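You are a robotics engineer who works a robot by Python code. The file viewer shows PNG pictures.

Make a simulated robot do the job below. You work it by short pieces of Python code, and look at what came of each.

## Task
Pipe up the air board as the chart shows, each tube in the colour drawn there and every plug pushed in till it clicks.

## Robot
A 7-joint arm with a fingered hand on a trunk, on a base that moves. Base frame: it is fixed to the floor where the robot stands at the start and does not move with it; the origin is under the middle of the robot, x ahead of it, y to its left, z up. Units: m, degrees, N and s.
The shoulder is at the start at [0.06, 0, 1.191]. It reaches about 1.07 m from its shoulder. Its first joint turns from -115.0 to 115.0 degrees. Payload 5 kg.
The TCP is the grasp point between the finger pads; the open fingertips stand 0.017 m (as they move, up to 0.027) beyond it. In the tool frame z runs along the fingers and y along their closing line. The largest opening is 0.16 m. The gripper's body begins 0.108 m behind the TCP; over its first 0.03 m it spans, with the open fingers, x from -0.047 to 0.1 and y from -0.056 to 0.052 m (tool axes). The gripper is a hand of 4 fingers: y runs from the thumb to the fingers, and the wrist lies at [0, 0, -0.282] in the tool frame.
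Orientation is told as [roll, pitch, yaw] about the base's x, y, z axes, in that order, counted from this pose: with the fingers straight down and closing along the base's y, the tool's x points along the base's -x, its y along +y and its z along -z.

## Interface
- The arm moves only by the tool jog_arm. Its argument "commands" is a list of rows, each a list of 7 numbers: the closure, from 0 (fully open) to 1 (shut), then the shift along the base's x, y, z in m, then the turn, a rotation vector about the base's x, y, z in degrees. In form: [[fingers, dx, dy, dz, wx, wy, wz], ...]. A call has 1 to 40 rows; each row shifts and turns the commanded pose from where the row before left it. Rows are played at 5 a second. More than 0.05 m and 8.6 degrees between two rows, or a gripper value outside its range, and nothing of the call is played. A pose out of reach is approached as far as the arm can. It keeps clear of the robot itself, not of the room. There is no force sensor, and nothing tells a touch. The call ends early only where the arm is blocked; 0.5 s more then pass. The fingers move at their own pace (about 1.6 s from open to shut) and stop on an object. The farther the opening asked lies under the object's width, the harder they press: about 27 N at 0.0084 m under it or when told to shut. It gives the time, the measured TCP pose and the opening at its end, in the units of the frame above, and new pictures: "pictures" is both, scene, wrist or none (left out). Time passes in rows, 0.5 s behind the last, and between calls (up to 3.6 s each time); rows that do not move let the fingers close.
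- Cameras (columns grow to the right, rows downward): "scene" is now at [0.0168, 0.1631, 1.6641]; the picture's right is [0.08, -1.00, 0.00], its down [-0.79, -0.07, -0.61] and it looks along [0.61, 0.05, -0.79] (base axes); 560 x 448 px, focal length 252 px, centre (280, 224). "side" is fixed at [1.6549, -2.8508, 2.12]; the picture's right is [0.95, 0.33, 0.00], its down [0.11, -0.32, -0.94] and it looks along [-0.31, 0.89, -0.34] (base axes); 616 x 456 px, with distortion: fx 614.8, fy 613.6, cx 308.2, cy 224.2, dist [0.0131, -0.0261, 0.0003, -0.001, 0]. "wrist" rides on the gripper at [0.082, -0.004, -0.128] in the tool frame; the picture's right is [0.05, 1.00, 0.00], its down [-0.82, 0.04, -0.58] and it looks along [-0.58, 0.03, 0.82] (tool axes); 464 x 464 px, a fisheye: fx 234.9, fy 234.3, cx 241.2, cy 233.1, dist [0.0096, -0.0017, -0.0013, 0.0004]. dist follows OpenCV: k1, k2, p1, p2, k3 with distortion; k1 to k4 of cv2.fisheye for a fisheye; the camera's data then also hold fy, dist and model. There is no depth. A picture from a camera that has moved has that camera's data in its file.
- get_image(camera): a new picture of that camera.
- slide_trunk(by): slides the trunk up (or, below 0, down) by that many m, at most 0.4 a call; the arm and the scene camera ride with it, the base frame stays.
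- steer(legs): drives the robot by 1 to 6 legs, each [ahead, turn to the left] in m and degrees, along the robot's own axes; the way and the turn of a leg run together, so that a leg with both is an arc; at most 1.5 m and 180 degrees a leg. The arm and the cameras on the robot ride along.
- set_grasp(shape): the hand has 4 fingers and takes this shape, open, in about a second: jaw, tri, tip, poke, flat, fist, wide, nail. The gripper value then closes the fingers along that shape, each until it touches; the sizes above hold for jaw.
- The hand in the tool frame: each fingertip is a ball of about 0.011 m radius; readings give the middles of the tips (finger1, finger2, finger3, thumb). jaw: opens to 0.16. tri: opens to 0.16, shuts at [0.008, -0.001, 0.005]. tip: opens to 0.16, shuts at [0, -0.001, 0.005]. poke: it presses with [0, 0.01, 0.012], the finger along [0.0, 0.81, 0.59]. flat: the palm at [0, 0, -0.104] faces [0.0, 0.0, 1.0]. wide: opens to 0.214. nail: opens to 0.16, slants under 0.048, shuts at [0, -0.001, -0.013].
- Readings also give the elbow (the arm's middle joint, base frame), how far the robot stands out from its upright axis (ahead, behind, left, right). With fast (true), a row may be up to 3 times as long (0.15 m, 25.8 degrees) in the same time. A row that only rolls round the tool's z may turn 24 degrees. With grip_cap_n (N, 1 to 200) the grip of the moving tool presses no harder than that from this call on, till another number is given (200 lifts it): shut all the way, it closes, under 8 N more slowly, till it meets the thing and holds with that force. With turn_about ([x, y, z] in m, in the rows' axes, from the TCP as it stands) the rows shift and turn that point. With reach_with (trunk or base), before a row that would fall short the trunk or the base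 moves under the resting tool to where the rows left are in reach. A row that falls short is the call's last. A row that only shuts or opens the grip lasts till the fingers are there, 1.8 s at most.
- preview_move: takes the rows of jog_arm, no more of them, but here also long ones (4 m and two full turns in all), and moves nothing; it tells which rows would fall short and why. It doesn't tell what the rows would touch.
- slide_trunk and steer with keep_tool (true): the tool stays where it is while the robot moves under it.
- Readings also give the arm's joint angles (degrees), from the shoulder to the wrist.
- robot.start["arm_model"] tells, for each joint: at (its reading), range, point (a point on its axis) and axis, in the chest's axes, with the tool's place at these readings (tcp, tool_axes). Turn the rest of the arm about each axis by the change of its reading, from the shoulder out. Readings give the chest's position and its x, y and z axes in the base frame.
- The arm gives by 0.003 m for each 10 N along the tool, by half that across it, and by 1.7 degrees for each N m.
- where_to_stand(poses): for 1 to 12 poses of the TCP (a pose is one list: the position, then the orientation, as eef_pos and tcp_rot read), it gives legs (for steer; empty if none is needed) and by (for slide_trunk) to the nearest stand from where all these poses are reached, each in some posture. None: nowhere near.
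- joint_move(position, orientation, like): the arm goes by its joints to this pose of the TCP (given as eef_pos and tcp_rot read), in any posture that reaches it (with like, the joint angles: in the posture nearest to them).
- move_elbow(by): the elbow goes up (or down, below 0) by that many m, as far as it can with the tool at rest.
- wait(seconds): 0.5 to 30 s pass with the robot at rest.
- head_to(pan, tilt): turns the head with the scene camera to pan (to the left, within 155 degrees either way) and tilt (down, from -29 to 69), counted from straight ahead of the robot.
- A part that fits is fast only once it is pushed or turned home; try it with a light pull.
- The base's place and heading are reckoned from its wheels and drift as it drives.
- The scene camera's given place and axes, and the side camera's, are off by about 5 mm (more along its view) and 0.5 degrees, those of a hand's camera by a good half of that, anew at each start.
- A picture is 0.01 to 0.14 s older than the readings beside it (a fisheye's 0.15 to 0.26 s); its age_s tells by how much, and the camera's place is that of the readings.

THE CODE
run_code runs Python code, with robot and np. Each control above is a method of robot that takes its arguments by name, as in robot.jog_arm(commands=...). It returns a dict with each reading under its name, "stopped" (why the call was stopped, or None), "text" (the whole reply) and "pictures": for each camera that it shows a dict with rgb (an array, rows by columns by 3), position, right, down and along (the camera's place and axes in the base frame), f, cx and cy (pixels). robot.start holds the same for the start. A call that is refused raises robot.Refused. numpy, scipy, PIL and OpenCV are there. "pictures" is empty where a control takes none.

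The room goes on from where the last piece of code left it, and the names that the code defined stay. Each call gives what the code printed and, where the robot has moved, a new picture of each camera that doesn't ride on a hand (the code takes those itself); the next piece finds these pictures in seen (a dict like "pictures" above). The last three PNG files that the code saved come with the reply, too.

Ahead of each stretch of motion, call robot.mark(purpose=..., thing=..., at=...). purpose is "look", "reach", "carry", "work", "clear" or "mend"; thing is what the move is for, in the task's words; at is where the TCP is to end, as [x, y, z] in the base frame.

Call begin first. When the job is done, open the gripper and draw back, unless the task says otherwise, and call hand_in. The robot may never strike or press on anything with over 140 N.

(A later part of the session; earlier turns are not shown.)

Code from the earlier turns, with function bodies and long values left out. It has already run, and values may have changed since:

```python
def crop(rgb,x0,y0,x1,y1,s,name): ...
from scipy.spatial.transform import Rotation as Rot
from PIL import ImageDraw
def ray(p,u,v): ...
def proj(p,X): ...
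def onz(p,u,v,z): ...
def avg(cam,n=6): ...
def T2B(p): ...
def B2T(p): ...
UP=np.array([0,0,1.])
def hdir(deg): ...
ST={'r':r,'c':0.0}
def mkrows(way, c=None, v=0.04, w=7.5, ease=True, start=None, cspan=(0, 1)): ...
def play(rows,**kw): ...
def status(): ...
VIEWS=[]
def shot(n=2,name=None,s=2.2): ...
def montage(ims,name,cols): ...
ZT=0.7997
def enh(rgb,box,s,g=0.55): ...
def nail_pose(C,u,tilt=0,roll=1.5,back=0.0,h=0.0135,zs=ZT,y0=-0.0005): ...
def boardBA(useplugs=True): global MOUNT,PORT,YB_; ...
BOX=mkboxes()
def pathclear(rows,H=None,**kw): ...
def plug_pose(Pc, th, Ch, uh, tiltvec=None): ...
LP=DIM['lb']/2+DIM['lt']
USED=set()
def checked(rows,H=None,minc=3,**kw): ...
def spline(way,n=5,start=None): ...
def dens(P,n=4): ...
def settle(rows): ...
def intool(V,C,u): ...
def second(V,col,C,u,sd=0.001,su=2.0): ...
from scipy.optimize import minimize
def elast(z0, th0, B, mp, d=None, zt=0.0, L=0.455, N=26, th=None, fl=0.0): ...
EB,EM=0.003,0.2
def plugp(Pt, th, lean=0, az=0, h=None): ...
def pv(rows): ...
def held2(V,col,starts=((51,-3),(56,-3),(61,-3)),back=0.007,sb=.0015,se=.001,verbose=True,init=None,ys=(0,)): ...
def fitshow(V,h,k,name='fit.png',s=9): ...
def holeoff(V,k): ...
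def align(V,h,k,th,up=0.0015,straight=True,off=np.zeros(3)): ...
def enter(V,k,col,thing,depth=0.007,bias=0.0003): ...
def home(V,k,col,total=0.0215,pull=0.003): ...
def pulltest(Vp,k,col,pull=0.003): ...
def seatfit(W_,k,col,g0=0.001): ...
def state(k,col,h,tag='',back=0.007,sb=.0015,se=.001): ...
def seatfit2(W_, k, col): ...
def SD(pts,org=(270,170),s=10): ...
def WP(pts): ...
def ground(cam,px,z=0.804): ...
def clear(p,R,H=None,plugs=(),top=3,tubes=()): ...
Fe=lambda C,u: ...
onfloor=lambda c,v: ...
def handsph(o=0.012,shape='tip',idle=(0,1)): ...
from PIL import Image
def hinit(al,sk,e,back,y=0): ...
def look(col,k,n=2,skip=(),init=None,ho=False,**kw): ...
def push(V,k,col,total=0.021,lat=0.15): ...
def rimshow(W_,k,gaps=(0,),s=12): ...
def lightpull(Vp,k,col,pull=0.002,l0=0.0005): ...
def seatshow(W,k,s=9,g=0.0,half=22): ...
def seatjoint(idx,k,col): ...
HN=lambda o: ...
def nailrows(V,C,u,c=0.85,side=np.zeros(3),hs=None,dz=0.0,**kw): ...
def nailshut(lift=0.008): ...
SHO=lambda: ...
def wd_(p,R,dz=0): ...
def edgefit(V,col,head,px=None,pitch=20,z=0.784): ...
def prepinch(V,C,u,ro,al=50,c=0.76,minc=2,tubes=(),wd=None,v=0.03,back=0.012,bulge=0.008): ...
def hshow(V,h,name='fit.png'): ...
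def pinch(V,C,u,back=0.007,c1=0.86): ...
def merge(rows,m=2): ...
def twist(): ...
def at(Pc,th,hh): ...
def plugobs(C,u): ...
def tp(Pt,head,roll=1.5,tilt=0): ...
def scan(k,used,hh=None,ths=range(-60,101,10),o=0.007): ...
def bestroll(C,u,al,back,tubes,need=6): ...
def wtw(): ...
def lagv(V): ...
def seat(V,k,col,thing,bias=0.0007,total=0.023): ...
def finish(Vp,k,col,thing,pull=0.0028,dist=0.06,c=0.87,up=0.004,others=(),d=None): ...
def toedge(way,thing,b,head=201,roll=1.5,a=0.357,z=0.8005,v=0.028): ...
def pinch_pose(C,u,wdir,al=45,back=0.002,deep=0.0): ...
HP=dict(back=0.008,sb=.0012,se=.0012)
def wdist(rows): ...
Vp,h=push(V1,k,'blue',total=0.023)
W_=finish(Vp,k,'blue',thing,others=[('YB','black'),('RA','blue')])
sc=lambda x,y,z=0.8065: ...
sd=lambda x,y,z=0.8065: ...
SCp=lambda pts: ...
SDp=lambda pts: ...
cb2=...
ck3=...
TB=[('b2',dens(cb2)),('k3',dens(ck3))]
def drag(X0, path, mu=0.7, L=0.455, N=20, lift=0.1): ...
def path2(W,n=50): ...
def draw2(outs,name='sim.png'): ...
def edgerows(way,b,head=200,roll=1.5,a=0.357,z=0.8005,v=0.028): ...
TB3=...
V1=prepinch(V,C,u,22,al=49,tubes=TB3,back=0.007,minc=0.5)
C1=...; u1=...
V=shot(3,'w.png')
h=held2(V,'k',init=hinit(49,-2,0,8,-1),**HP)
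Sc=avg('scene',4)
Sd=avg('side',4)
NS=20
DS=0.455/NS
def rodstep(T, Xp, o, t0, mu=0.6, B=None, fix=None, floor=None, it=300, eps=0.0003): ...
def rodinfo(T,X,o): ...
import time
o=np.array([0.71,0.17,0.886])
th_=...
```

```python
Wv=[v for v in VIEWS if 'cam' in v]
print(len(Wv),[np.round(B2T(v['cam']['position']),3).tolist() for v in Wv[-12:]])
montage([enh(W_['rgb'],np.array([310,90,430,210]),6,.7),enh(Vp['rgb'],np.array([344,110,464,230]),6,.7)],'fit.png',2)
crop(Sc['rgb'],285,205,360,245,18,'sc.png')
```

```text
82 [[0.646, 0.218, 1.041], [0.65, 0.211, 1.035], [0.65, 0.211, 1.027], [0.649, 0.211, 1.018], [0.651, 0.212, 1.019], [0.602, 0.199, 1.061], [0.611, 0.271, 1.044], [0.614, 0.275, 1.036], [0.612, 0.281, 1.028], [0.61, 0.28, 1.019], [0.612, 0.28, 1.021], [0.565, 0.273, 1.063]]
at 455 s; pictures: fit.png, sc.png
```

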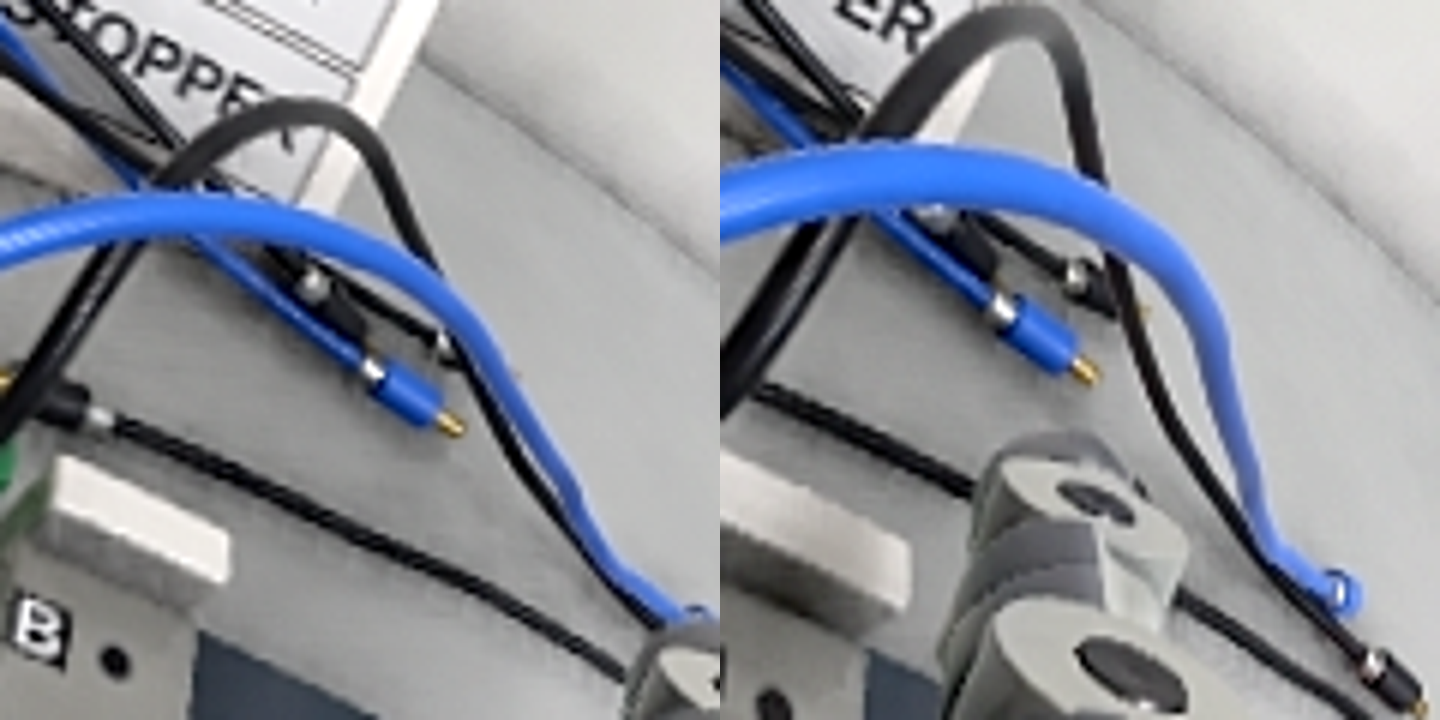

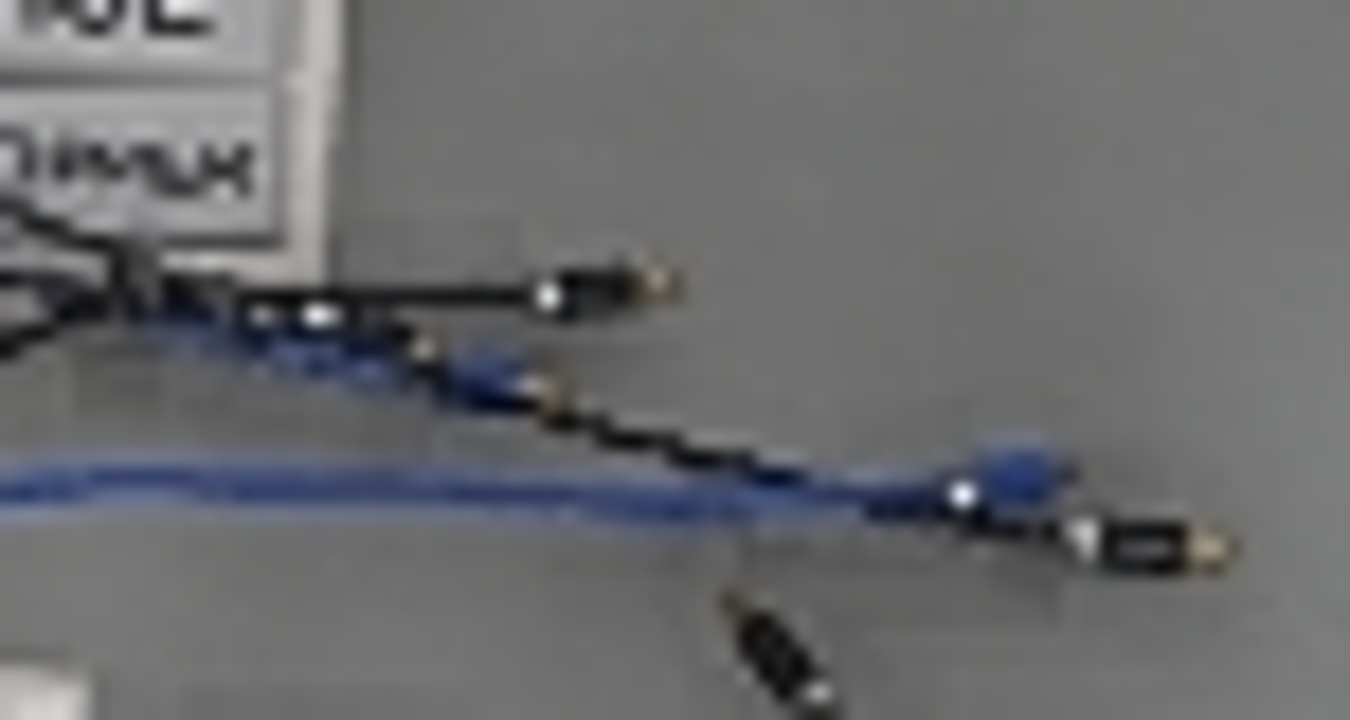

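```python
def tri2(obs):
    A=np.zeros((3,3)); b=np.zeros(3)
    for cam,uv in obs:
        d=ray(cam,*uv); d=d/np.linalg.norm(d); M=np.eye(3)-np.outer(d,d); A+=M; b+=M@cam['position']
    X=np.linalg.solve(A,b); return X,[np.round(proj(cam,X)-uv,1).tolist() for cam,uv in obs]
px=lambda x,y,o,s:np.array([o[0]+(x+.5)/s-.5,o[1]+(y+.5)/s-.5])
w1=lambda x,y:(W_['cam'],px(x,y,(310,90),6)); w2=lambda x,y:(Vp['cam'],px(x-720,y,(344,110),6)); s1=lambda x,y:(Sc,px(x,y,(285,205),18))
for nm,ob in dict(b1pin=[w1(457,426),w2(1090,375),s1(550,392)],b1fer=[w1(373,371),w2(1003,312)],k1fer=[w1(315,285),w2(935,212),s1(320,315)],k1pin=[w1(365,340),w2(1000,280),s1(425,348)],k2fer=[w1(445,345),w2(1078,275),s1(548,295)],k2pin=[w2(1145,313),s1(660,280)],k3fer=[w2(1375,662),s1(1085,537)],k3pin=[w2(1420,710),s1(1215,547)],b2fer=[w2(1337,592),s1(962,493)]).items():
    X,e=tri2(ob); print(nm,np.round(B2T(X),3),e)
```

```text
b1pin [0.874 0.043 0.817] [[-0.6, 0.7], [0.6, 0.5], [-0.1, -0.4]]
b1fer [0.887 0.069 0.809] [[-0.1, 0.2], [0.1, -0.3]]
k1fer [0.887 0.105 0.826] [[-0.9, 0.4], [1.0, 0.3], [-0.1, -0.2]]
k1pin [0.887 0.077 0.817] [[0.2, 1.3], [-0.1, 0.4], [-0.3, -0.5]]
k2fer [0.908 0.044 0.817] [[0.0, 0.6], [0.1, 1.2], [-0.3, -0.6]]
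k2pin [0.915 0.013 0.816] [[0.0, 0.9], [-0.1, -0.3]]
k3fer [ 0.843 -0.097  0.814] [[-0.5, 2.2], [-0.1, -0.9]]
k3pin [ 0.842 -0.131  0.812] [[-0.4, 1.4], [-0.1, -0.6]]
b2fer [ 0.849 -0.064  0.821] [[-0.4, 2.4], [-0.2, -0.9]]
at 455 s; pictures: none, as the robot has not moved
```

```python
tail=B2T(onz(Sc,*px(765,385,(230,190),8),0.803)); print('tail',tail)
def holdpose(p,R,h): u=R@h[1]; return B2T(p+R@h[0]-u*0.0185),B2T(-u)
def rodinit(o,t0,tail,bow=0.0):
    d=(tail-o); d[2]=0; d/=np.linalg.norm(d); T=np.array([t0*(1-f)+d*f for f in np.clip(np.arange(1,NS+1)/4,0,1)]); T/=np.linalg.norm(T,axis=1)[:,None]
    X=o+np.cumsum(np.r_[T,T[-1:],T[-1:]]*np.r_[np.full(NS,DS),0.0185,0.0245][:,None],0); X[:,2]=np.maximum(X[:,2],ZT+.003)
    return rodstep(T,X,o,t0,mu=0.05,it=1500)
def rodrun(rows,h,T,X,mu=0.6,sub=2,floor=None,start=None):
    p,R=start or ST['cmd']; out=[]
    for row in rows:
        for j in range(sub):
            p=p+np.array(row[1:4])/sub; R=Rot.from_rotvec(np.radians(row[4:7])/sub).as_matrix()@R; o,t0=holdpose(p,R,h); T,X=rodstep(T,X,o,t0,mu=mu,floor=floor,it=200)
        out.append((o,T,X))
    return out
def draw3(out,tubes,name='sim.png',step=2):
    S=800; I=Image.new('RGB',(1000,1000),(255,255,255)); d=ImageDraw.Draw(I); f=lambda P:[(int((0.65-q[1])*S),int((1.05-q[0])*S)) for q in P]; g=lambda P:[(int((0.65-q[1])*S),int(980-(q[2]-0.8)*S)) for q in P]
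    for k_,(a0,a1,b0,b1,z) in BOX.items(): d.rectangle(f([(a1,b1),(a0,b0)]),outline=(150,150,150)); d.rectangle(g([(0,b1,max(z,.8)),(0,b0,.8)]),outline=(200,200,200))
    for nm,P in tubes: d.line(f(B2T(P)),fill=(0,0,255)); d.line(g(B2T(P)),fill=(0,0,255))
    for i,(o,T,X) in enumerate(out):
        if i%step==0 or i==len(out)-1:
            w=3 if i==len(out)-1 else 1; P=np.r_[[o],X]; d.line(f(P),fill=(255,0,0),width=w); d.line(g(P),fill=(255,0,0),width=w); d.text(f(P)[0],str(i),fill=(0,0,0)); d.text(g(P)[0],str(i),fill=(0,0,0))
    I.save(name)
TH=13; hh=hinit(53,-3,0.3,8,-2)
o,t0=holdpose(*ST['cmd'],h); T0,X0=rodinit(o,t0,tail); print(rodinfo(T0,X0,o))
pw=B2T(PORT['WB'])
way=[plugp([0.43,-0.235,0.93],13,60,14,hh),plugp([0.56,-0.24,1.08],13,40,3,hh),plugp([0.67,-0.19,1.165],13,26,-48,hh),plugp([0.75,-0.11,1.15],13,32,-84,hh),plugp([0.745,-0.02,1.05],13,30,-84,hh),plugp([0.712,0.11,0.965],13,12,-84,hh),plugp([pw[0]-.002,pw[1]-.003,pw[2]+LP+0.032],TH,0,0,hh),plugp([pw[0]-.001,pw[1],pw[2]+LP+0.012],TH,0,0,hh)]
rows=settle(mkrows(spline(way),v=0.04,w=7)); print(len(rows),wdist(rows),pathclear(rows[2:],H=handsph(0.008),plugs=USED,tubes=TB),pv(rows))
out=rodrun(rows,hh,T0,X0); draw3(out,TB+TB3)
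for i in range(0,len(out),3): print(i,rodinfo(out[i][1],out[i][2],out[i][0]))
print(rodinfo(out[-1][1],out[-1][2],out[-1][0]))
```

```text
tail [ 0.8186 -0.0066  0.803 ]
tip [ 0.829 -0.01   0.808] span 0.495 pitch -3 head 51 top [ 0.829 -0.01   0.808]
29 (0.362, 24, 0.452) ((-19.9, 'valves', 'thn'), 25) every row is in reach
0 tip [ 0.833 -0.008  0.808] span 0.494 pitch -3 head 50 top [ 0.426 -0.201  0.819]
3 tip [ 0.839 -0.002  0.808] span 0.468 pitch -4 head 53 top [ 0.47  -0.215  0.918]
6 tip [0.837 0.003 0.803] span 0.418 pitch 15 head 72 top [ 0.537 -0.228  1.02 ]
9 tip [ 0.834 -0.023  0.802] span 0.338 pitch 41 head 80 top [ 0.614 -0.231  1.116]
12 tip [ 0.813 -0.145  0.802] span 0.184 pitch 67 head 102 top [ 0.679 -0.227  1.189]
15 tip [ 0.808 -0.248  0.802] span 0.126 pitch 78 head 89 top [ 0.734 -0.194  1.205]
18 tip [ 0.808 -0.249  0.802] span 0.179 pitch 69 head 71 top [ 0.761 -0.135  1.152]
21 tip [ 0.808 -0.249  0.802] span 0.264 pitch 37 head 15 top [ 0.72 -0.07  1.08]
24 tip [ 0.809 -0.25   0.802] span 0.371 pitch 28 head 332 top [0.709 0.042 1.035]
27 tip [ 0.807 -0.244  0.802] span 0.425 pitch 15 head 306 top [0.723 0.111 0.969]
tip [ 0.807 -0.243  0.802] span 0.425 pitch 15 head 306 top [0.723 0.111 0.969]
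at 455 s; pictures: scene, side, sim.png
```

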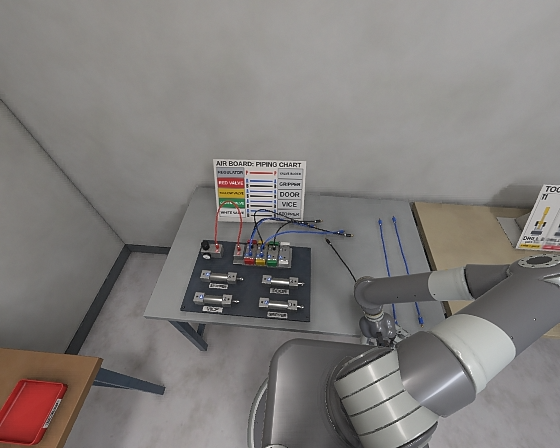

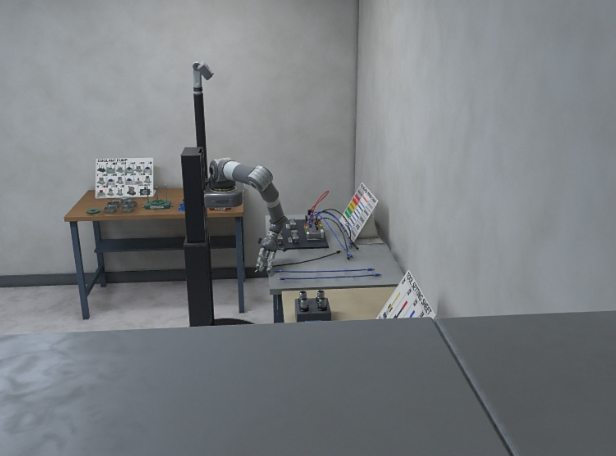

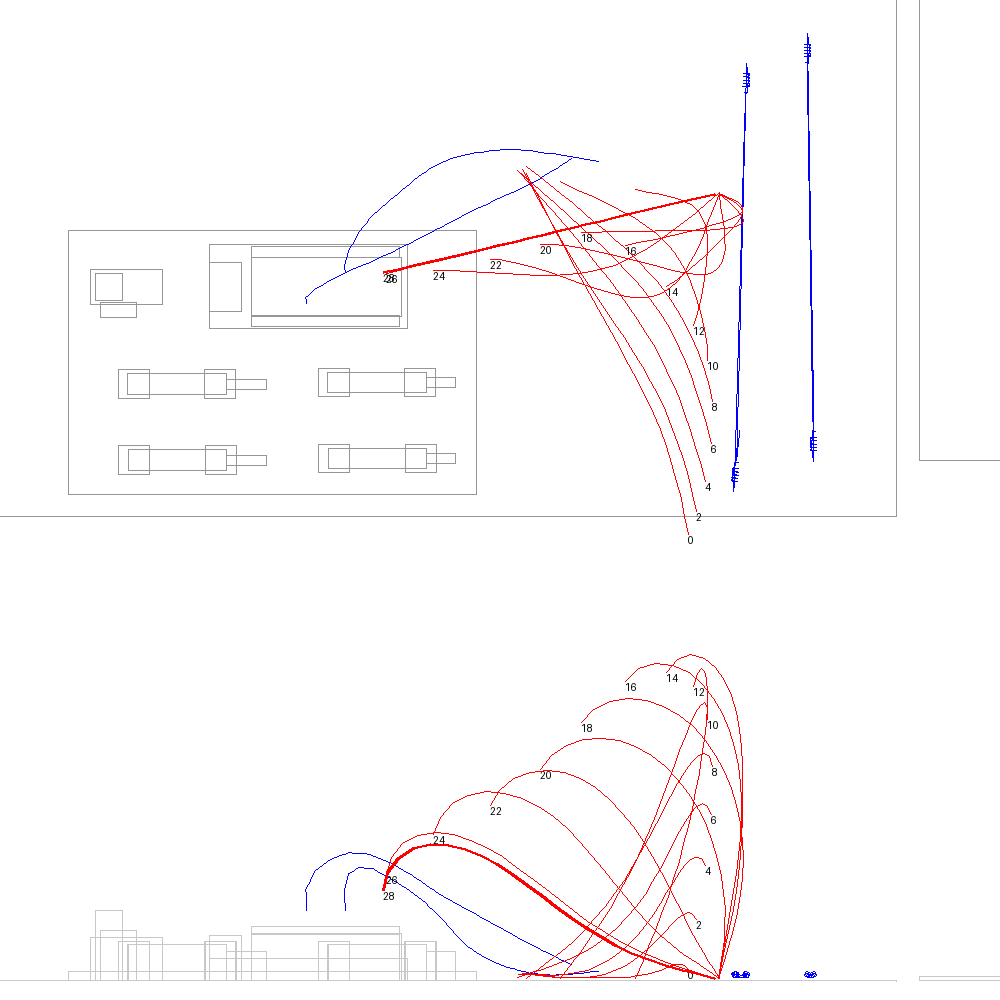

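```python
def trace(rows,h=None,every=1,**kw):
    p,R=ST['cmd']
    for i,row in enumerate(rows):
        p=p+row[1:4]; R=Rot.from_rotvec(np.radians(row[4:7])).as_matrix()@R
        if i%every==0: print(i,np.round(B2T(p if h is None else p+R@(h[0]+h[1]*LP)),3),wd_(p,R),clear(p,R,handsph(max(.008,.16*(1-row[0]))),plugs=USED,top=2,**kw))
trace(rows,hh,tubes=TB)
```

```text
0 [ 0.341 -0.217  0.802] 0.393 [(18.3, 'table', 'thk1'), (177.0, 'bench', 'f1n')]
1 [ 0.356 -0.224  0.831] 0.374 [(29.3, 'table', 'thn'), (174.3, 'bench', 'f1n')]
2 [ 0.372 -0.23   0.86 ] 0.365 [(52.8, 'table', 'thn'), (177.6, 'bench', 'f1n')]
3 [ 0.391 -0.236  0.89 ] 0.364 [(86.3, 'table', 'thn'), (187.5, 'bench', 'f10')]
4 [ 0.412 -0.241  0.921] 0.372 [(120.9, 'table', 'thn'), (196.7, 'bench', 'f30')]
5 [ 0.437 -0.244  0.952] 0.383 [(152.5, 'table', 'f2n'), (212.0, 'bench', 'f30')]
6 [ 0.463 -0.246  0.981] 0.396 [(183.0, 'table', 'f30'), (231.3, 'bench', 'f3n')]
7 [ 0.49  -0.246  1.009] 0.408 [(209.8, 'table', 'f30'), (252.2, 'bench', 'f3n')]
8 [ 0.519 -0.245  1.037] 0.42 [(235.6, 'table', 'f30'), (274.3, 'bench', 'f3n')]
9 [ 0.547 -0.24   1.064] 0.432 [(259.8, 'table', 'f30'), (296.7, 'bench', 'f3n')]
10 [ 0.575 -0.232  1.091] 0.442 [(280.2, 'table', 'f30'), (317.6, 'bench', 'f30')]
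11 [ 0.601 -0.221  1.112] 0.449 [(294.5, 'table', 'f30'), (332.4, 'bench', 'f30')]
12 [ 0.626 -0.207  1.128] 0.452 [(303.3, 'table', 'f30'), (343.9, 'bench', 'f30')]
13 [ 0.652 -0.19   1.14 ] 0.452 [(307.3, 'table', 'f30'), (353.2, 'bench', 'f3n')]
14 [ 0.681 -0.168  1.146] 0.448 [(306.1, 'table', 'f30'), (360.4, 'bench', 'f3n')]
15 [ 0.712 -0.14   1.145] 0.443 [(297.6, 'table', 'f30'), (338.3, 'k3', 'f30')]
16 [ 0.74  -0.11   1.136] 0.437 [(280.4, 'table', 'f30'), (304.2, 'k3', 'f30')]
17 [ 0.755 -0.08   1.115] 0.43 [(254.5, 'table', 'f30'), (267.0, 'b2', 'f30')]
18 [ 0.758 -0.053  1.086] 0.421 [(225.1, 'table', 'f30'), (228.4, 'b2', 'f30')]
19 [ 0.752 -0.029  1.055] 0.411 [(194.1, 'b2', 'f30'), (197.0, 'table', 'f30')]
20 [ 0.742 -0.005  1.026] 0.399 [(163.8, 'b2', 'f30'), (172.1, 'table', 'f30')]
21 [0.733 0.023 1.   ] 0.385 [(132.0, 'b2', 'thn'), (153.1, 'table', 'f30')]
22 [0.724 0.054 0.978] 0.372 [(96.9, 'b2', 'thn'), (137.3, 'k3', 'thn')]
23 [0.716 0.085 0.959] 0.363 [(63.0, 'b2', 'thn'), (107.9, 'k3', 'thn')]
24 [0.711 0.117 0.94 ] 0.362 [(32.3, 'b2', 'thn'), (78.3, 'k3', 'thn')]
25 [0.709 0.146 0.919] 0.373 [(8.2, 'b2', 'thn'), (48.6, 'k3', 'thn')]
26 [0.708 0.167 0.889] 0.396 [(17.8, 'b2', 'f20'), (21.9, 'plug GB', 'th0')]
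27 [0.709 0.17  0.869] 0.409 [(17.0, 'b2', 'f10'), (17.2, 'plug GB', 'th0')]
28 [0.709 0.17  0.869] 0.409 [(17.0, 'b2', 'f10'), (17.2, 'plug GB', 'th0')]
at 455 s; pictures: none, as the robot has not moved
```

```python
way=[plugp([0.415,-0.238,0.93],13,60,14,hh),plugp([0.545,-0.245,1.08],13,40,3,hh),plugp([0.665,-0.19,1.165],13,26,-48,hh),plugp([0.745,-0.11,1.15],13,32,-84,hh),plugp([0.74,-0.02,1.05],13,30,-84,hh),plugp([0.702,0.105,0.96],13,12,-84,hh),plugp([pw[0]-.005,pw[1]-.004,pw[2]+LP+0.030],TH,0,0,hh),plugp([pw[0]-.001,pw[1],pw[2]+LP+0.012],TH,0,0,hh)]
rows=settle(mkrows(spline(way),v=0.042,w=7))
if checked(rows,H=handsph(0.008),plugs=USED,tubes=TB):
    robot.mark(purpose='carry',thing='black tube plug to white valve B',at=[float(x) for x in way[-1][0]])
    play(rows); status(); V,h=look('k','WB',init=hh); print(np.round(V['tips'],4))
```

```text
rows 28 clear ((17.0, 'b2', 'f10'), 26) every row is in reach
t 461.8 tcp [0.5842 0.4287 0.9022] T [0.7053 0.1664 0.9022] rot [5.4, 52.8, -137.2] open 0.0113 | meas-cmd mm [-0.8 -1.  -2. ] deg [-0.25 -0.1   0.23] q [47.4, 105.7, 59.1, 128.8, 27.5, -85.3, 22.9]
loc {'WA': [0.0, -0.0], 'stB': [-0.0, 0.0]} dv [ 1.29 -0.11  0.65 -0.07 -0.02  0.04]
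   alpha 52.9 skew -5.6 e 0.5 back 8.1 y -2.4 tip [-25.2  -6.   23.8] cost 389 466
tip-hole (a,b,z) mm [-1.7  1.5 13.3] lean (a,b) deg [-0.3  2.3]
tcp(vis)-cmd mm [-0.6 -0.3  1.2]
[[ 0.0299  0.1022  0.002 ]
 [-0.0001  0.0118  0.0049]
 [-0.0298  0.1061 -0.0001]
 [-0.0002 -0.0183  0.0027]]
at 462 s; pictures: scene, side, w.png, fit.png
```

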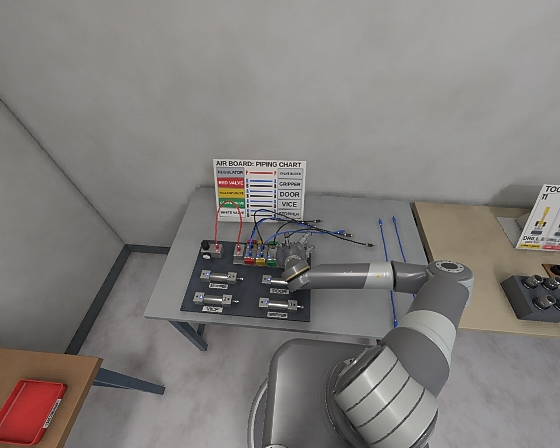

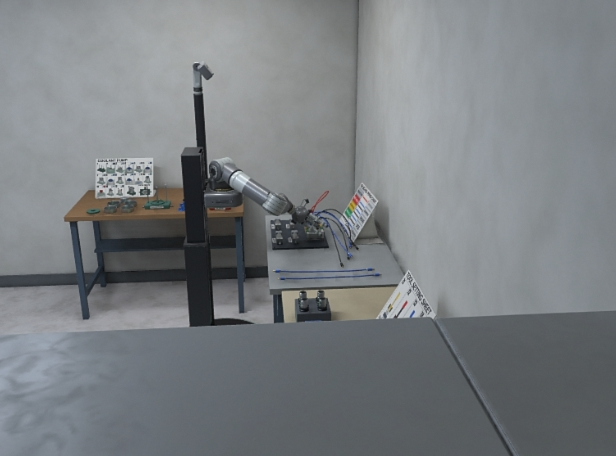

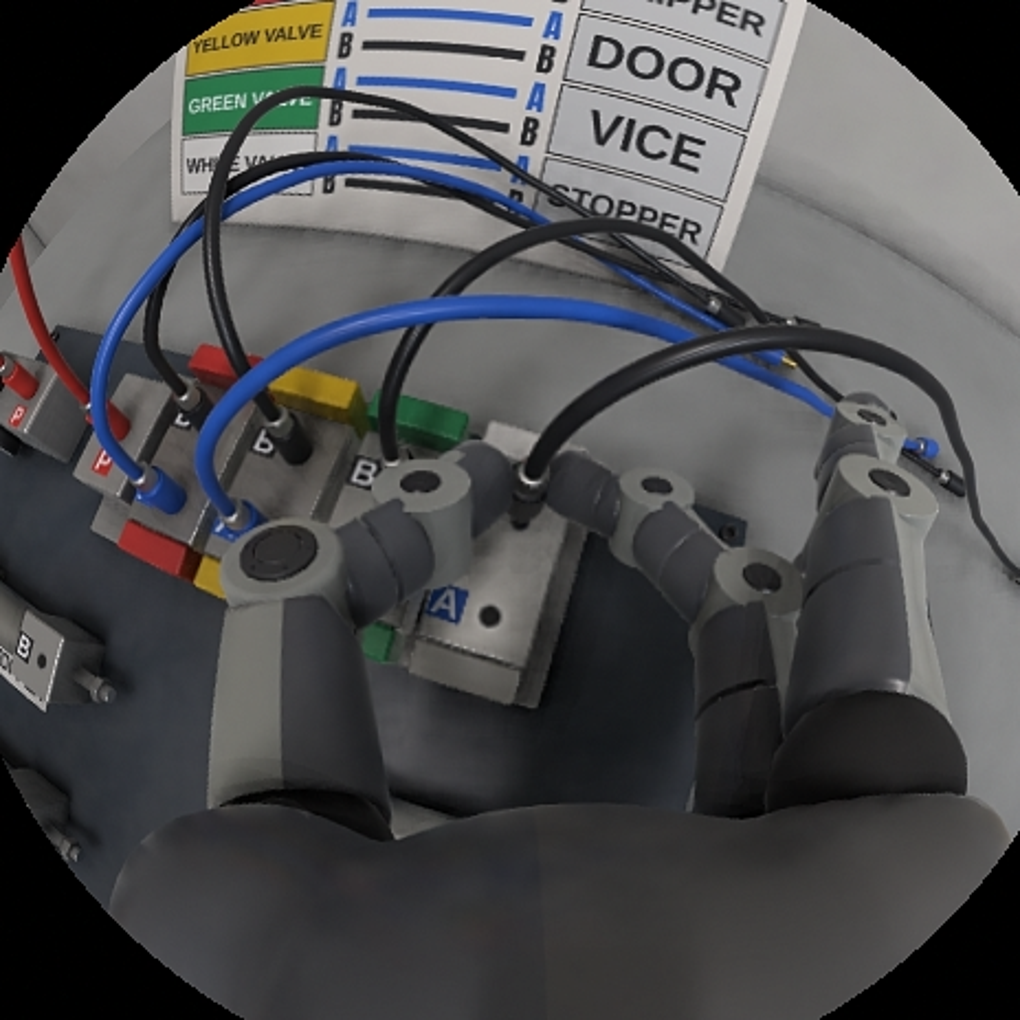

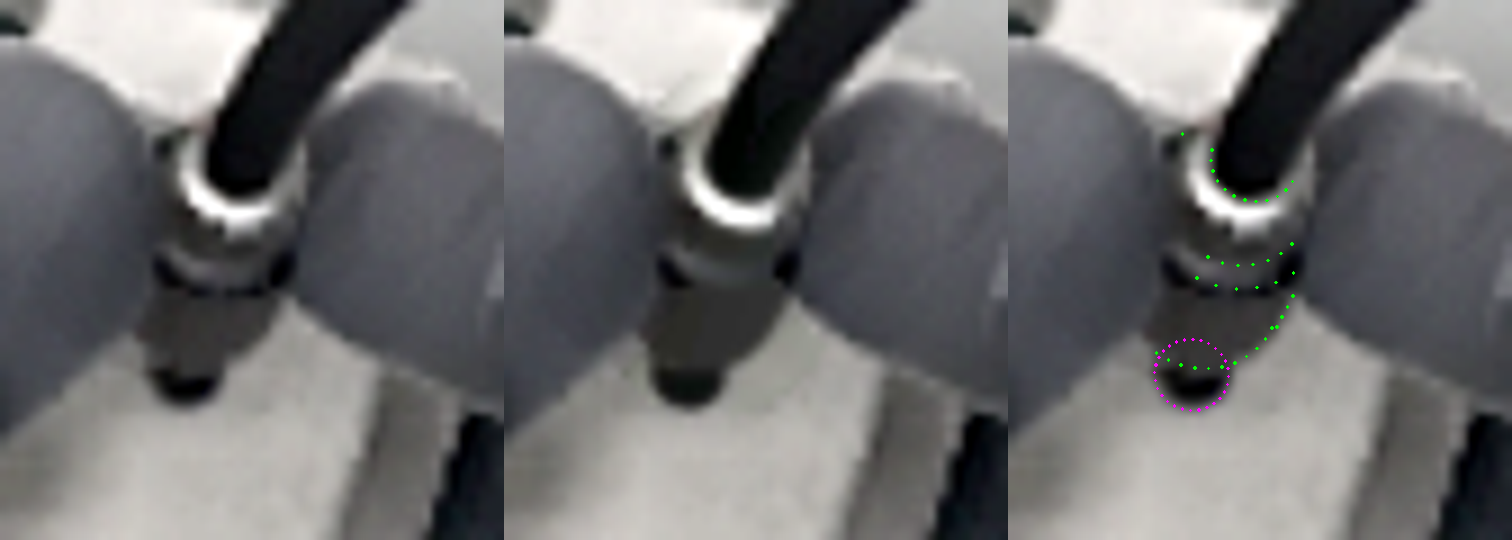

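```python
for th in (5,9,13,17,21):
    p,R=plug_pose(PORT['WB']+UP*(LP-0.0135),th,*h); print(th,clear(p,R,handsph(0.007),plugs=USED,top=4))
```

```text
5 [(1.7, 'valves', 'thn'), (3.4, 'rcaps', 'f2n'), (11.3, 'plug GB', 'th0'), (24.9, 'fcaps', 'thk1')]
9 [(1.7, 'valves', 'thn'), (3.3, 'rcaps', 'f2n'), (12.7, 'plug GB', 'th0'), (23.7, 'fcaps', 'thk1')]
13 [(1.7, 'valves', 'thn'), (2.2, 'rcaps', 'f2n'), (14.1, 'plug GB', 'th0'), (22.6, 'fcaps', 'thk1')]
17 [(1.1, 'rcaps', 'f2n'), (1.7, 'valves', 'thn'), (15.4, 'plug GB', 'th0'), (21.6, 'fcaps', 'thk1')]
21 [(0.1, 'rcaps', 'f2n'), (1.7, 'valves', 'thn'), (16.4, 'plug GB', 'th0'), (20.8, 'fcaps', 'thk1')]
at 462 s; pictures: none, as the robot has not moved
```

```python
TH=11; w_=hdir(203+TH); k='WB'; thing='black tube plug into white valve B'
align(V,h,k,TH,up=0.002,off=w_*0.0006)
V,h=look('k',k,init=h,ho=True)
```

```text
t 462.5 tcp [0.5845 0.4303 0.892 ] T [0.7062 0.1677 0.892 ] rot [8.9, 52.2, -134.5] open 0.0113 | meas-cmd mm [-1.4  0.4 -1. ] deg [-0.19  0.02  0.2 ] q [45.9, 106.4, 58.4, 127.3, 27.9, -87.1, 22.6]
loc {'WA': [-0.0, 0.0]} dv [-0.22 -0.13 -0.03  0.02  0.    0.  ]
   alpha 53.6 skew -4.2 e 0.9 back 8.1 y -2.7 tip [-25.4  -5.6  23.8] cost 327 448
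tip-hole (a,b,z) mm [-0.3  0.  -0.1] lean (a,b) deg [-0.6 -1.5]
hole shift px [-0.29 -0.02] mm [-0.1  0.2  0. ] gain 1
tcp(vis)-cmd mm [-0.2  0.3 -0.8]
at 463 s; pictures: scene, side, w.png, fit.png
```

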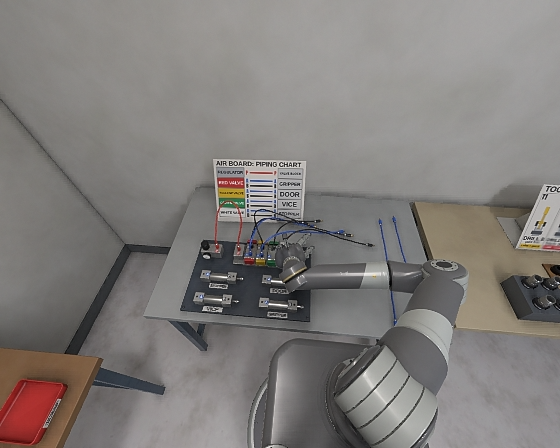

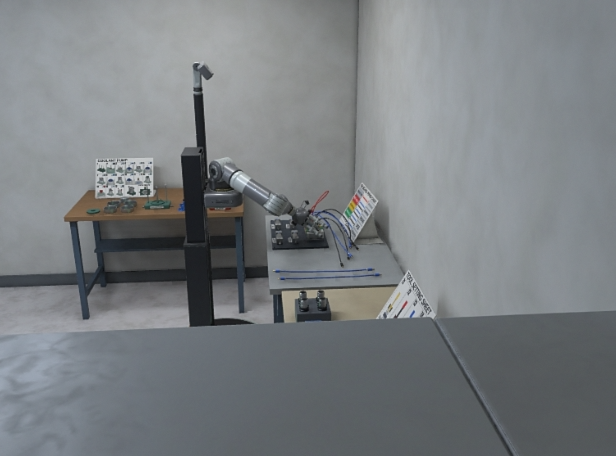

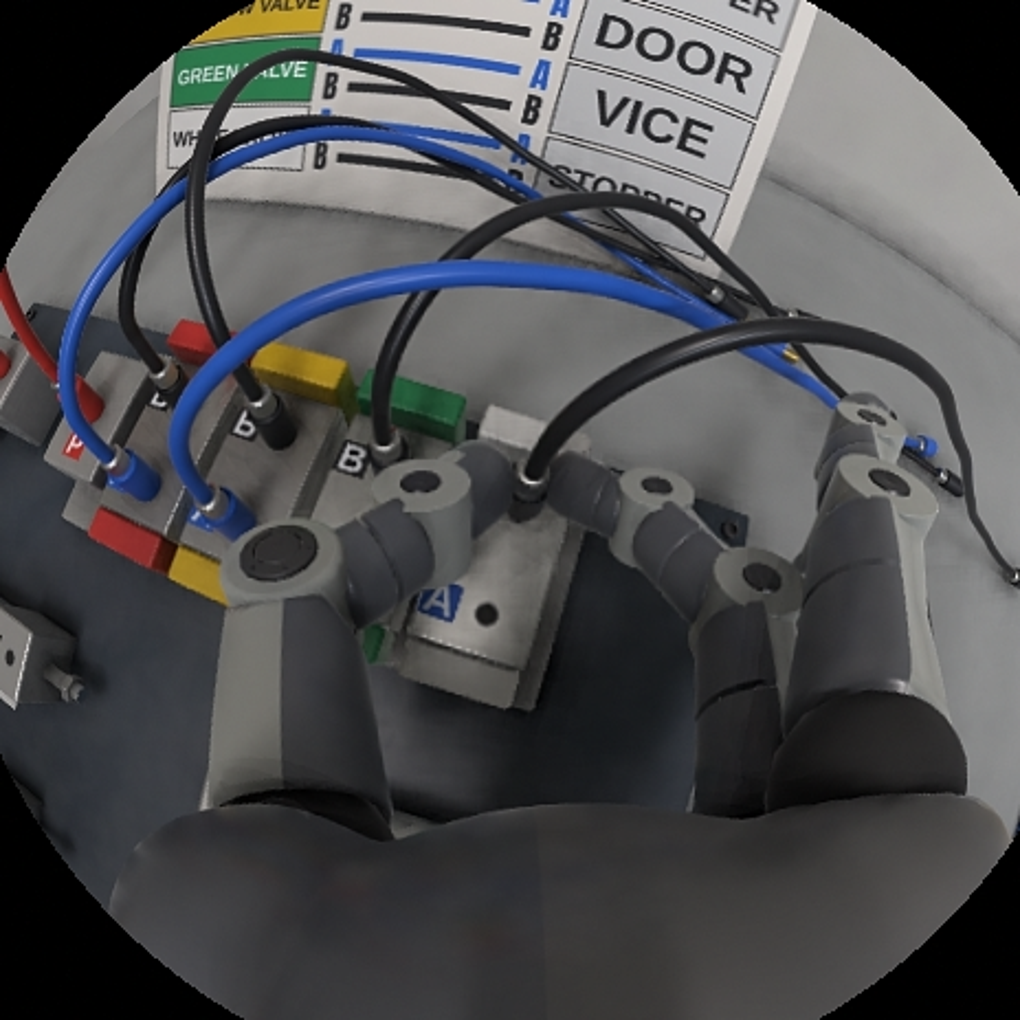

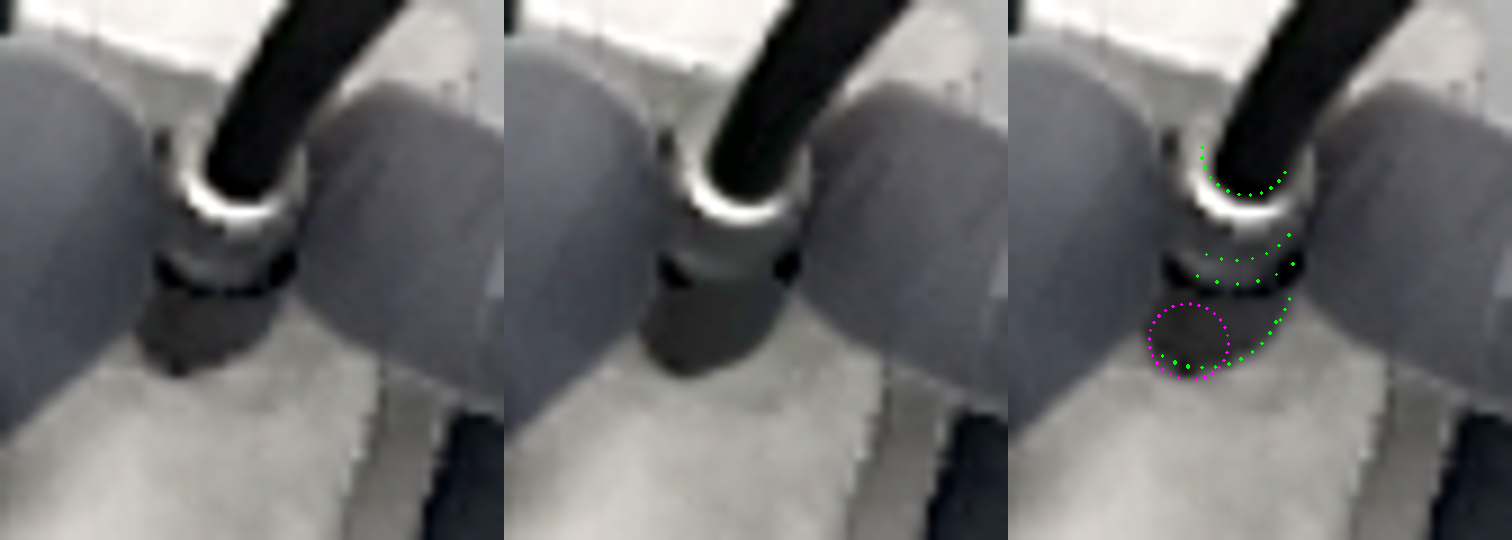

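```python
Vp,h=seat(V,k,'k',thing,total=0.0238); print(np.round(Vp['tips'],4))
```

```text
twist [ 0.15 -0.12  0.2 ]
t 463.7 tcp [0.5853 0.4297 0.8871] T [0.7067 0.1668 0.8871] rot [8.9, 52.3, -134.5] open 0.0114 | meas-cmd mm [-0.1 -0.1  1. ] deg [-0.12 -0.05  0.2 ] q [44.7, 105.0, 57.4, 126.9, 27.5, -86.8, 24.8]
loc {'WA': [0.0, 0.0]} dv [-0.13 -0.34 -0.03  0.02 -0.01  0.  ]
   alpha 54.0 skew -3.3 e 1.3 back 8.5 y -2.5 tip [-25.7  -4.9  24.3] cost 423 464
tip-hole (a,b,z) mm [-0.1 -0.6 -5.4] lean (a,b) deg [-0.4 -2.4]
tcp(vis)-cmd mm [-0.1  0.2  1.2]
ENTER lag 2.0 twist [ 0.13 -0.02  0.2 ]
t 465.3 tcp [0.5849 0.4301 0.8774] T [0.7065 0.1674 0.8774] rot [9.1, 53.1, -134.5] open 0.0117 | meas-cmd mm [-0.5  0.3  8.1] deg [ 0.37 -0.7   0.04] q [44.5, 105.8, 56.1, 125.8, 25.2, -86.1, 25.5]
loc {'WA': [0.0, 0.0]} dv [ 0.78 -0.96  0.07  0.   -0.08  0.02]
   alpha 54.2 skew -5.0 e 0.9 back 8.1 y -1.8 tip [-25.5  -5.1  23.6] cost 304 478
tip-hole (a,b,z) mm [  0.   -0.6 -14.6] lean (a,b) deg [-0.5 -0.6]
tcp(vis)-cmd mm [ 0.1 -0.   8.2]
PUSH depth -14.6 lag 9.1
enc lag 9.1 twist [0.09 0.79 0.04] [(0.8, 'valves', 'thn'), (2.5, 'rcaps', 'f2n')]
[[ 0.0299  0.1022  0.002 ]
 [-0.0001  0.0118  0.0049]
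 [-0.0298  0.1061 -0.0001]
 [-0.0002 -0.0183  0.0027]]
at 465 s; pictures: scene, side, w.png, fit.png
```

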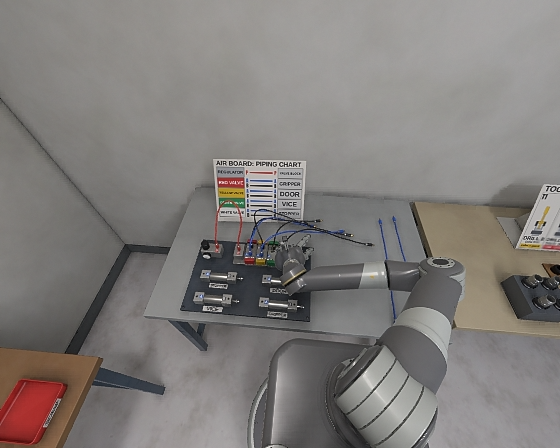

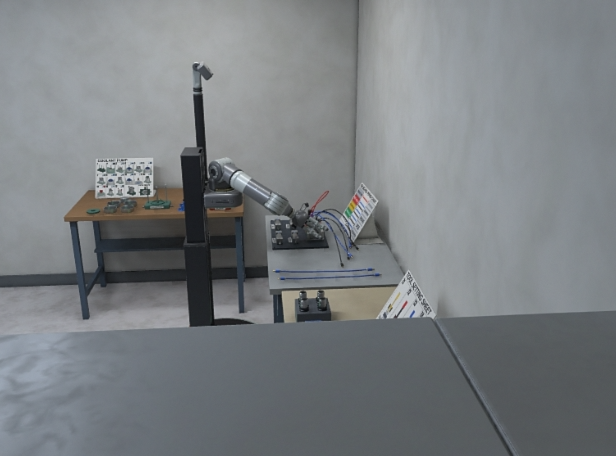

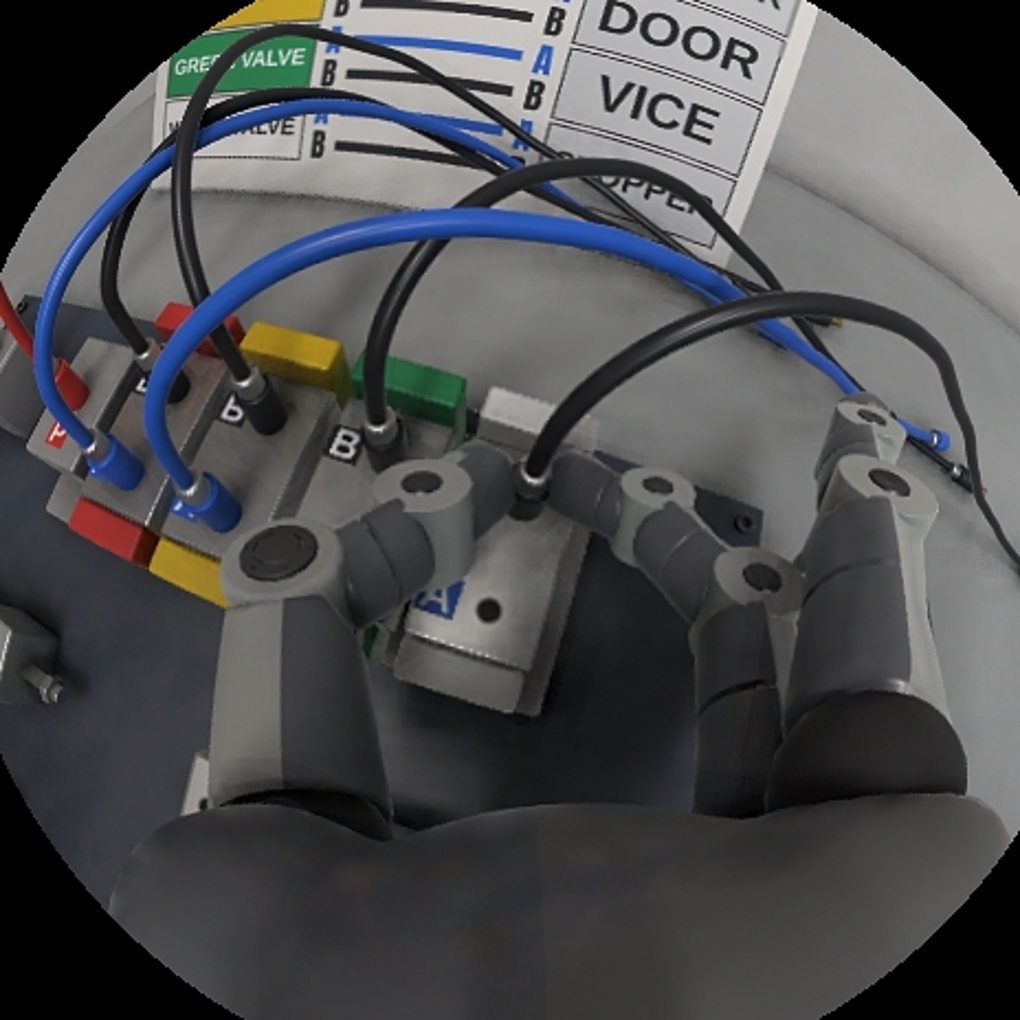

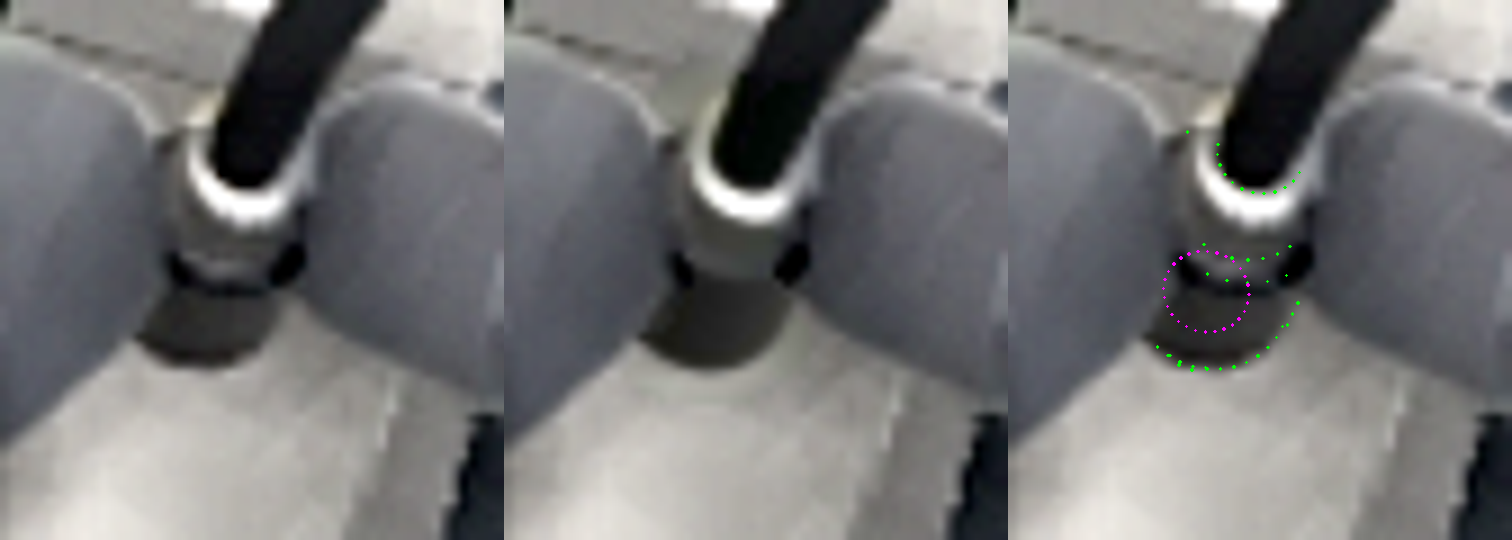

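```python
ST['l0']=-0.0003
W_=finish(Vp,k,'k',thing,others=[('GB','k'),('YA','b')])
```

```text
PULL rise enc 1.1 vis 0.8 lag -1.7
((6.8, 'plug WB', 'th0'), 0) every row is in reach
t 468.4 tcp [0.5449 0.4023 0.9193] T [0.6588 0.1574 0.9193] rot [8.9, 52.3, -134.6] open 0.0203 | meas-cmd mm [-0.9 -0.6 -1.4] deg [-0.12 -0.05  0.1 ] q [48.3, 104.2, 57.0, 136.6, 30.7, -95.1, 27.0]
loc {'stB': [-0.0, 0.0]} dv [-0.75 -0.06  0.34  0.04  0.08  0.04]
WB gap -0.4 lean [2.  0.2] cost 287
GB gap -0.2 lean [ 0.9 -0.2] cost 418
YA gap -0.3 lean [1.7 0.6] cost 634
at 468 s; pictures: scene, side, w.png, seat.png
```

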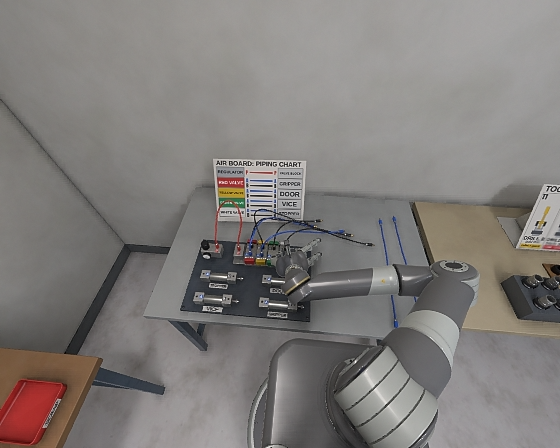

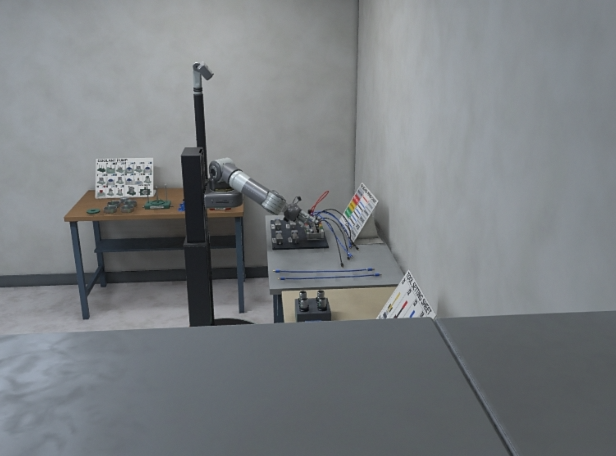

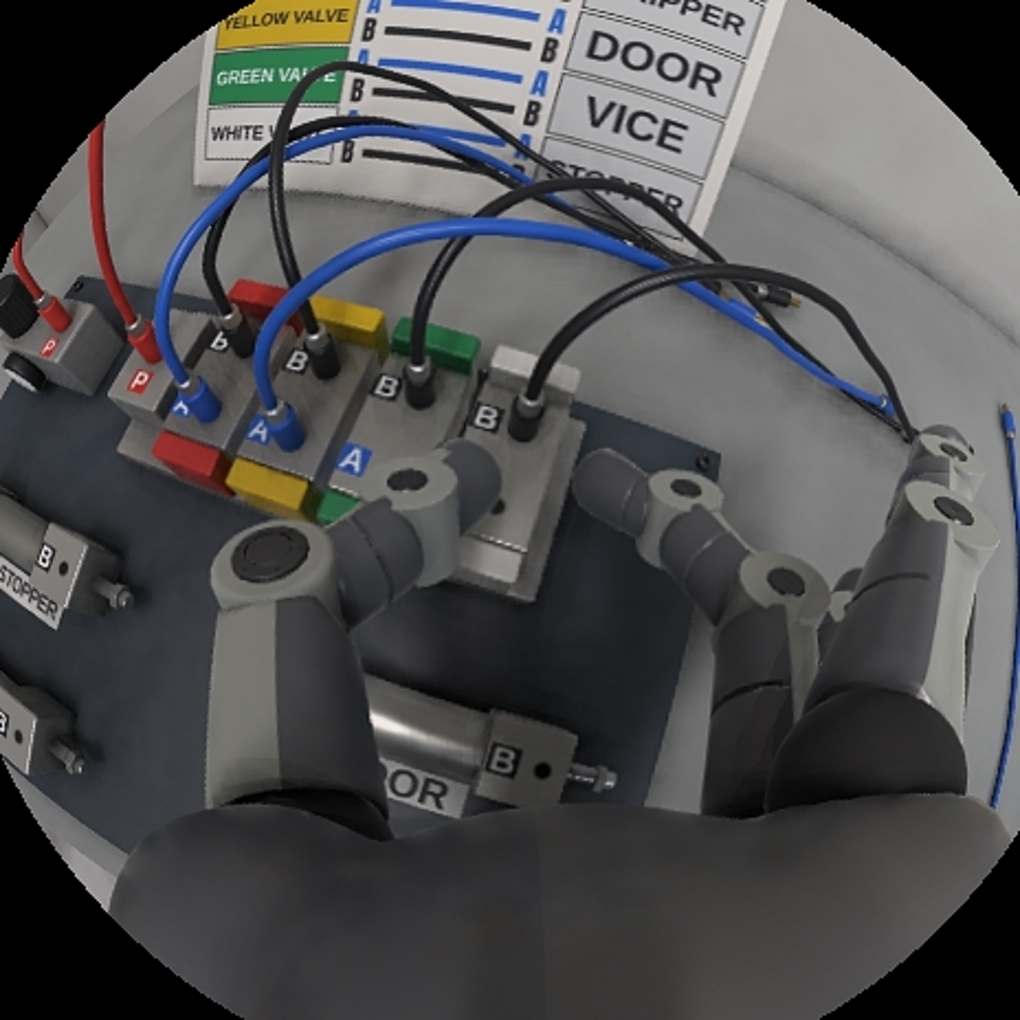

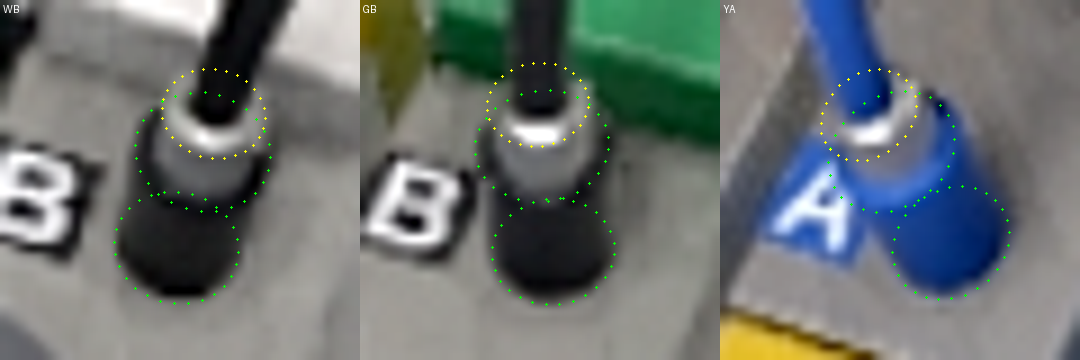

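```python
Sc=avg('scene',3); Sd=avg('side',3)
oW=B2T(PORT['WB']+UP*0.029); TK,XK=rodstep(out[-1][1],out[-1][2],oW,UP); print(rodinfo(TK,XK,oW))
ckx=T2B(np.r_[[oW],XK]); print(np.round(proj(Sc,ckx[-3:]),1))
crop(Sc['rgb'],300,200,440,340,7,'sc.png')
TB=[('b2',dens(cb2)),('k3',dens(ck3)),('kx',dens(ckx))]
C=T2B([0.495,-0.367,ZT+0.0068]); u=hdir(203); pn,Rn=nail_pose(C,u,roll=2.3)
way=[tp([0.60,0.08,0.935],212,0,-28),tp([0.56,-0.08,0.92],208,0,-6),tp([0.515,-0.27,0.885],204,1.5,0),(pn+UP*0.05,Rn)]
rows=settle(mkrows(spline(way),c=0.0,v=0.045,w=7.5,cspan=(0.25,0.95)))
print(len(rows),wdist(rows),pathclear(rows,plugs=USED,tubes=TB),pv(rows))
```

```text
tip [ 0.807 -0.243  0.802] span 0.425 pitch 11 head 306 top [0.728 0.095 0.953]
[[368.7 243.3]
 [372.2 243.3]
 [376.9 243.2]]
17 (0.326, 3, 0.498) ((21.9, 'kx', 'f10'), 0) every row is in reach
at 468 s; pictures: scene, side, sc.png
```

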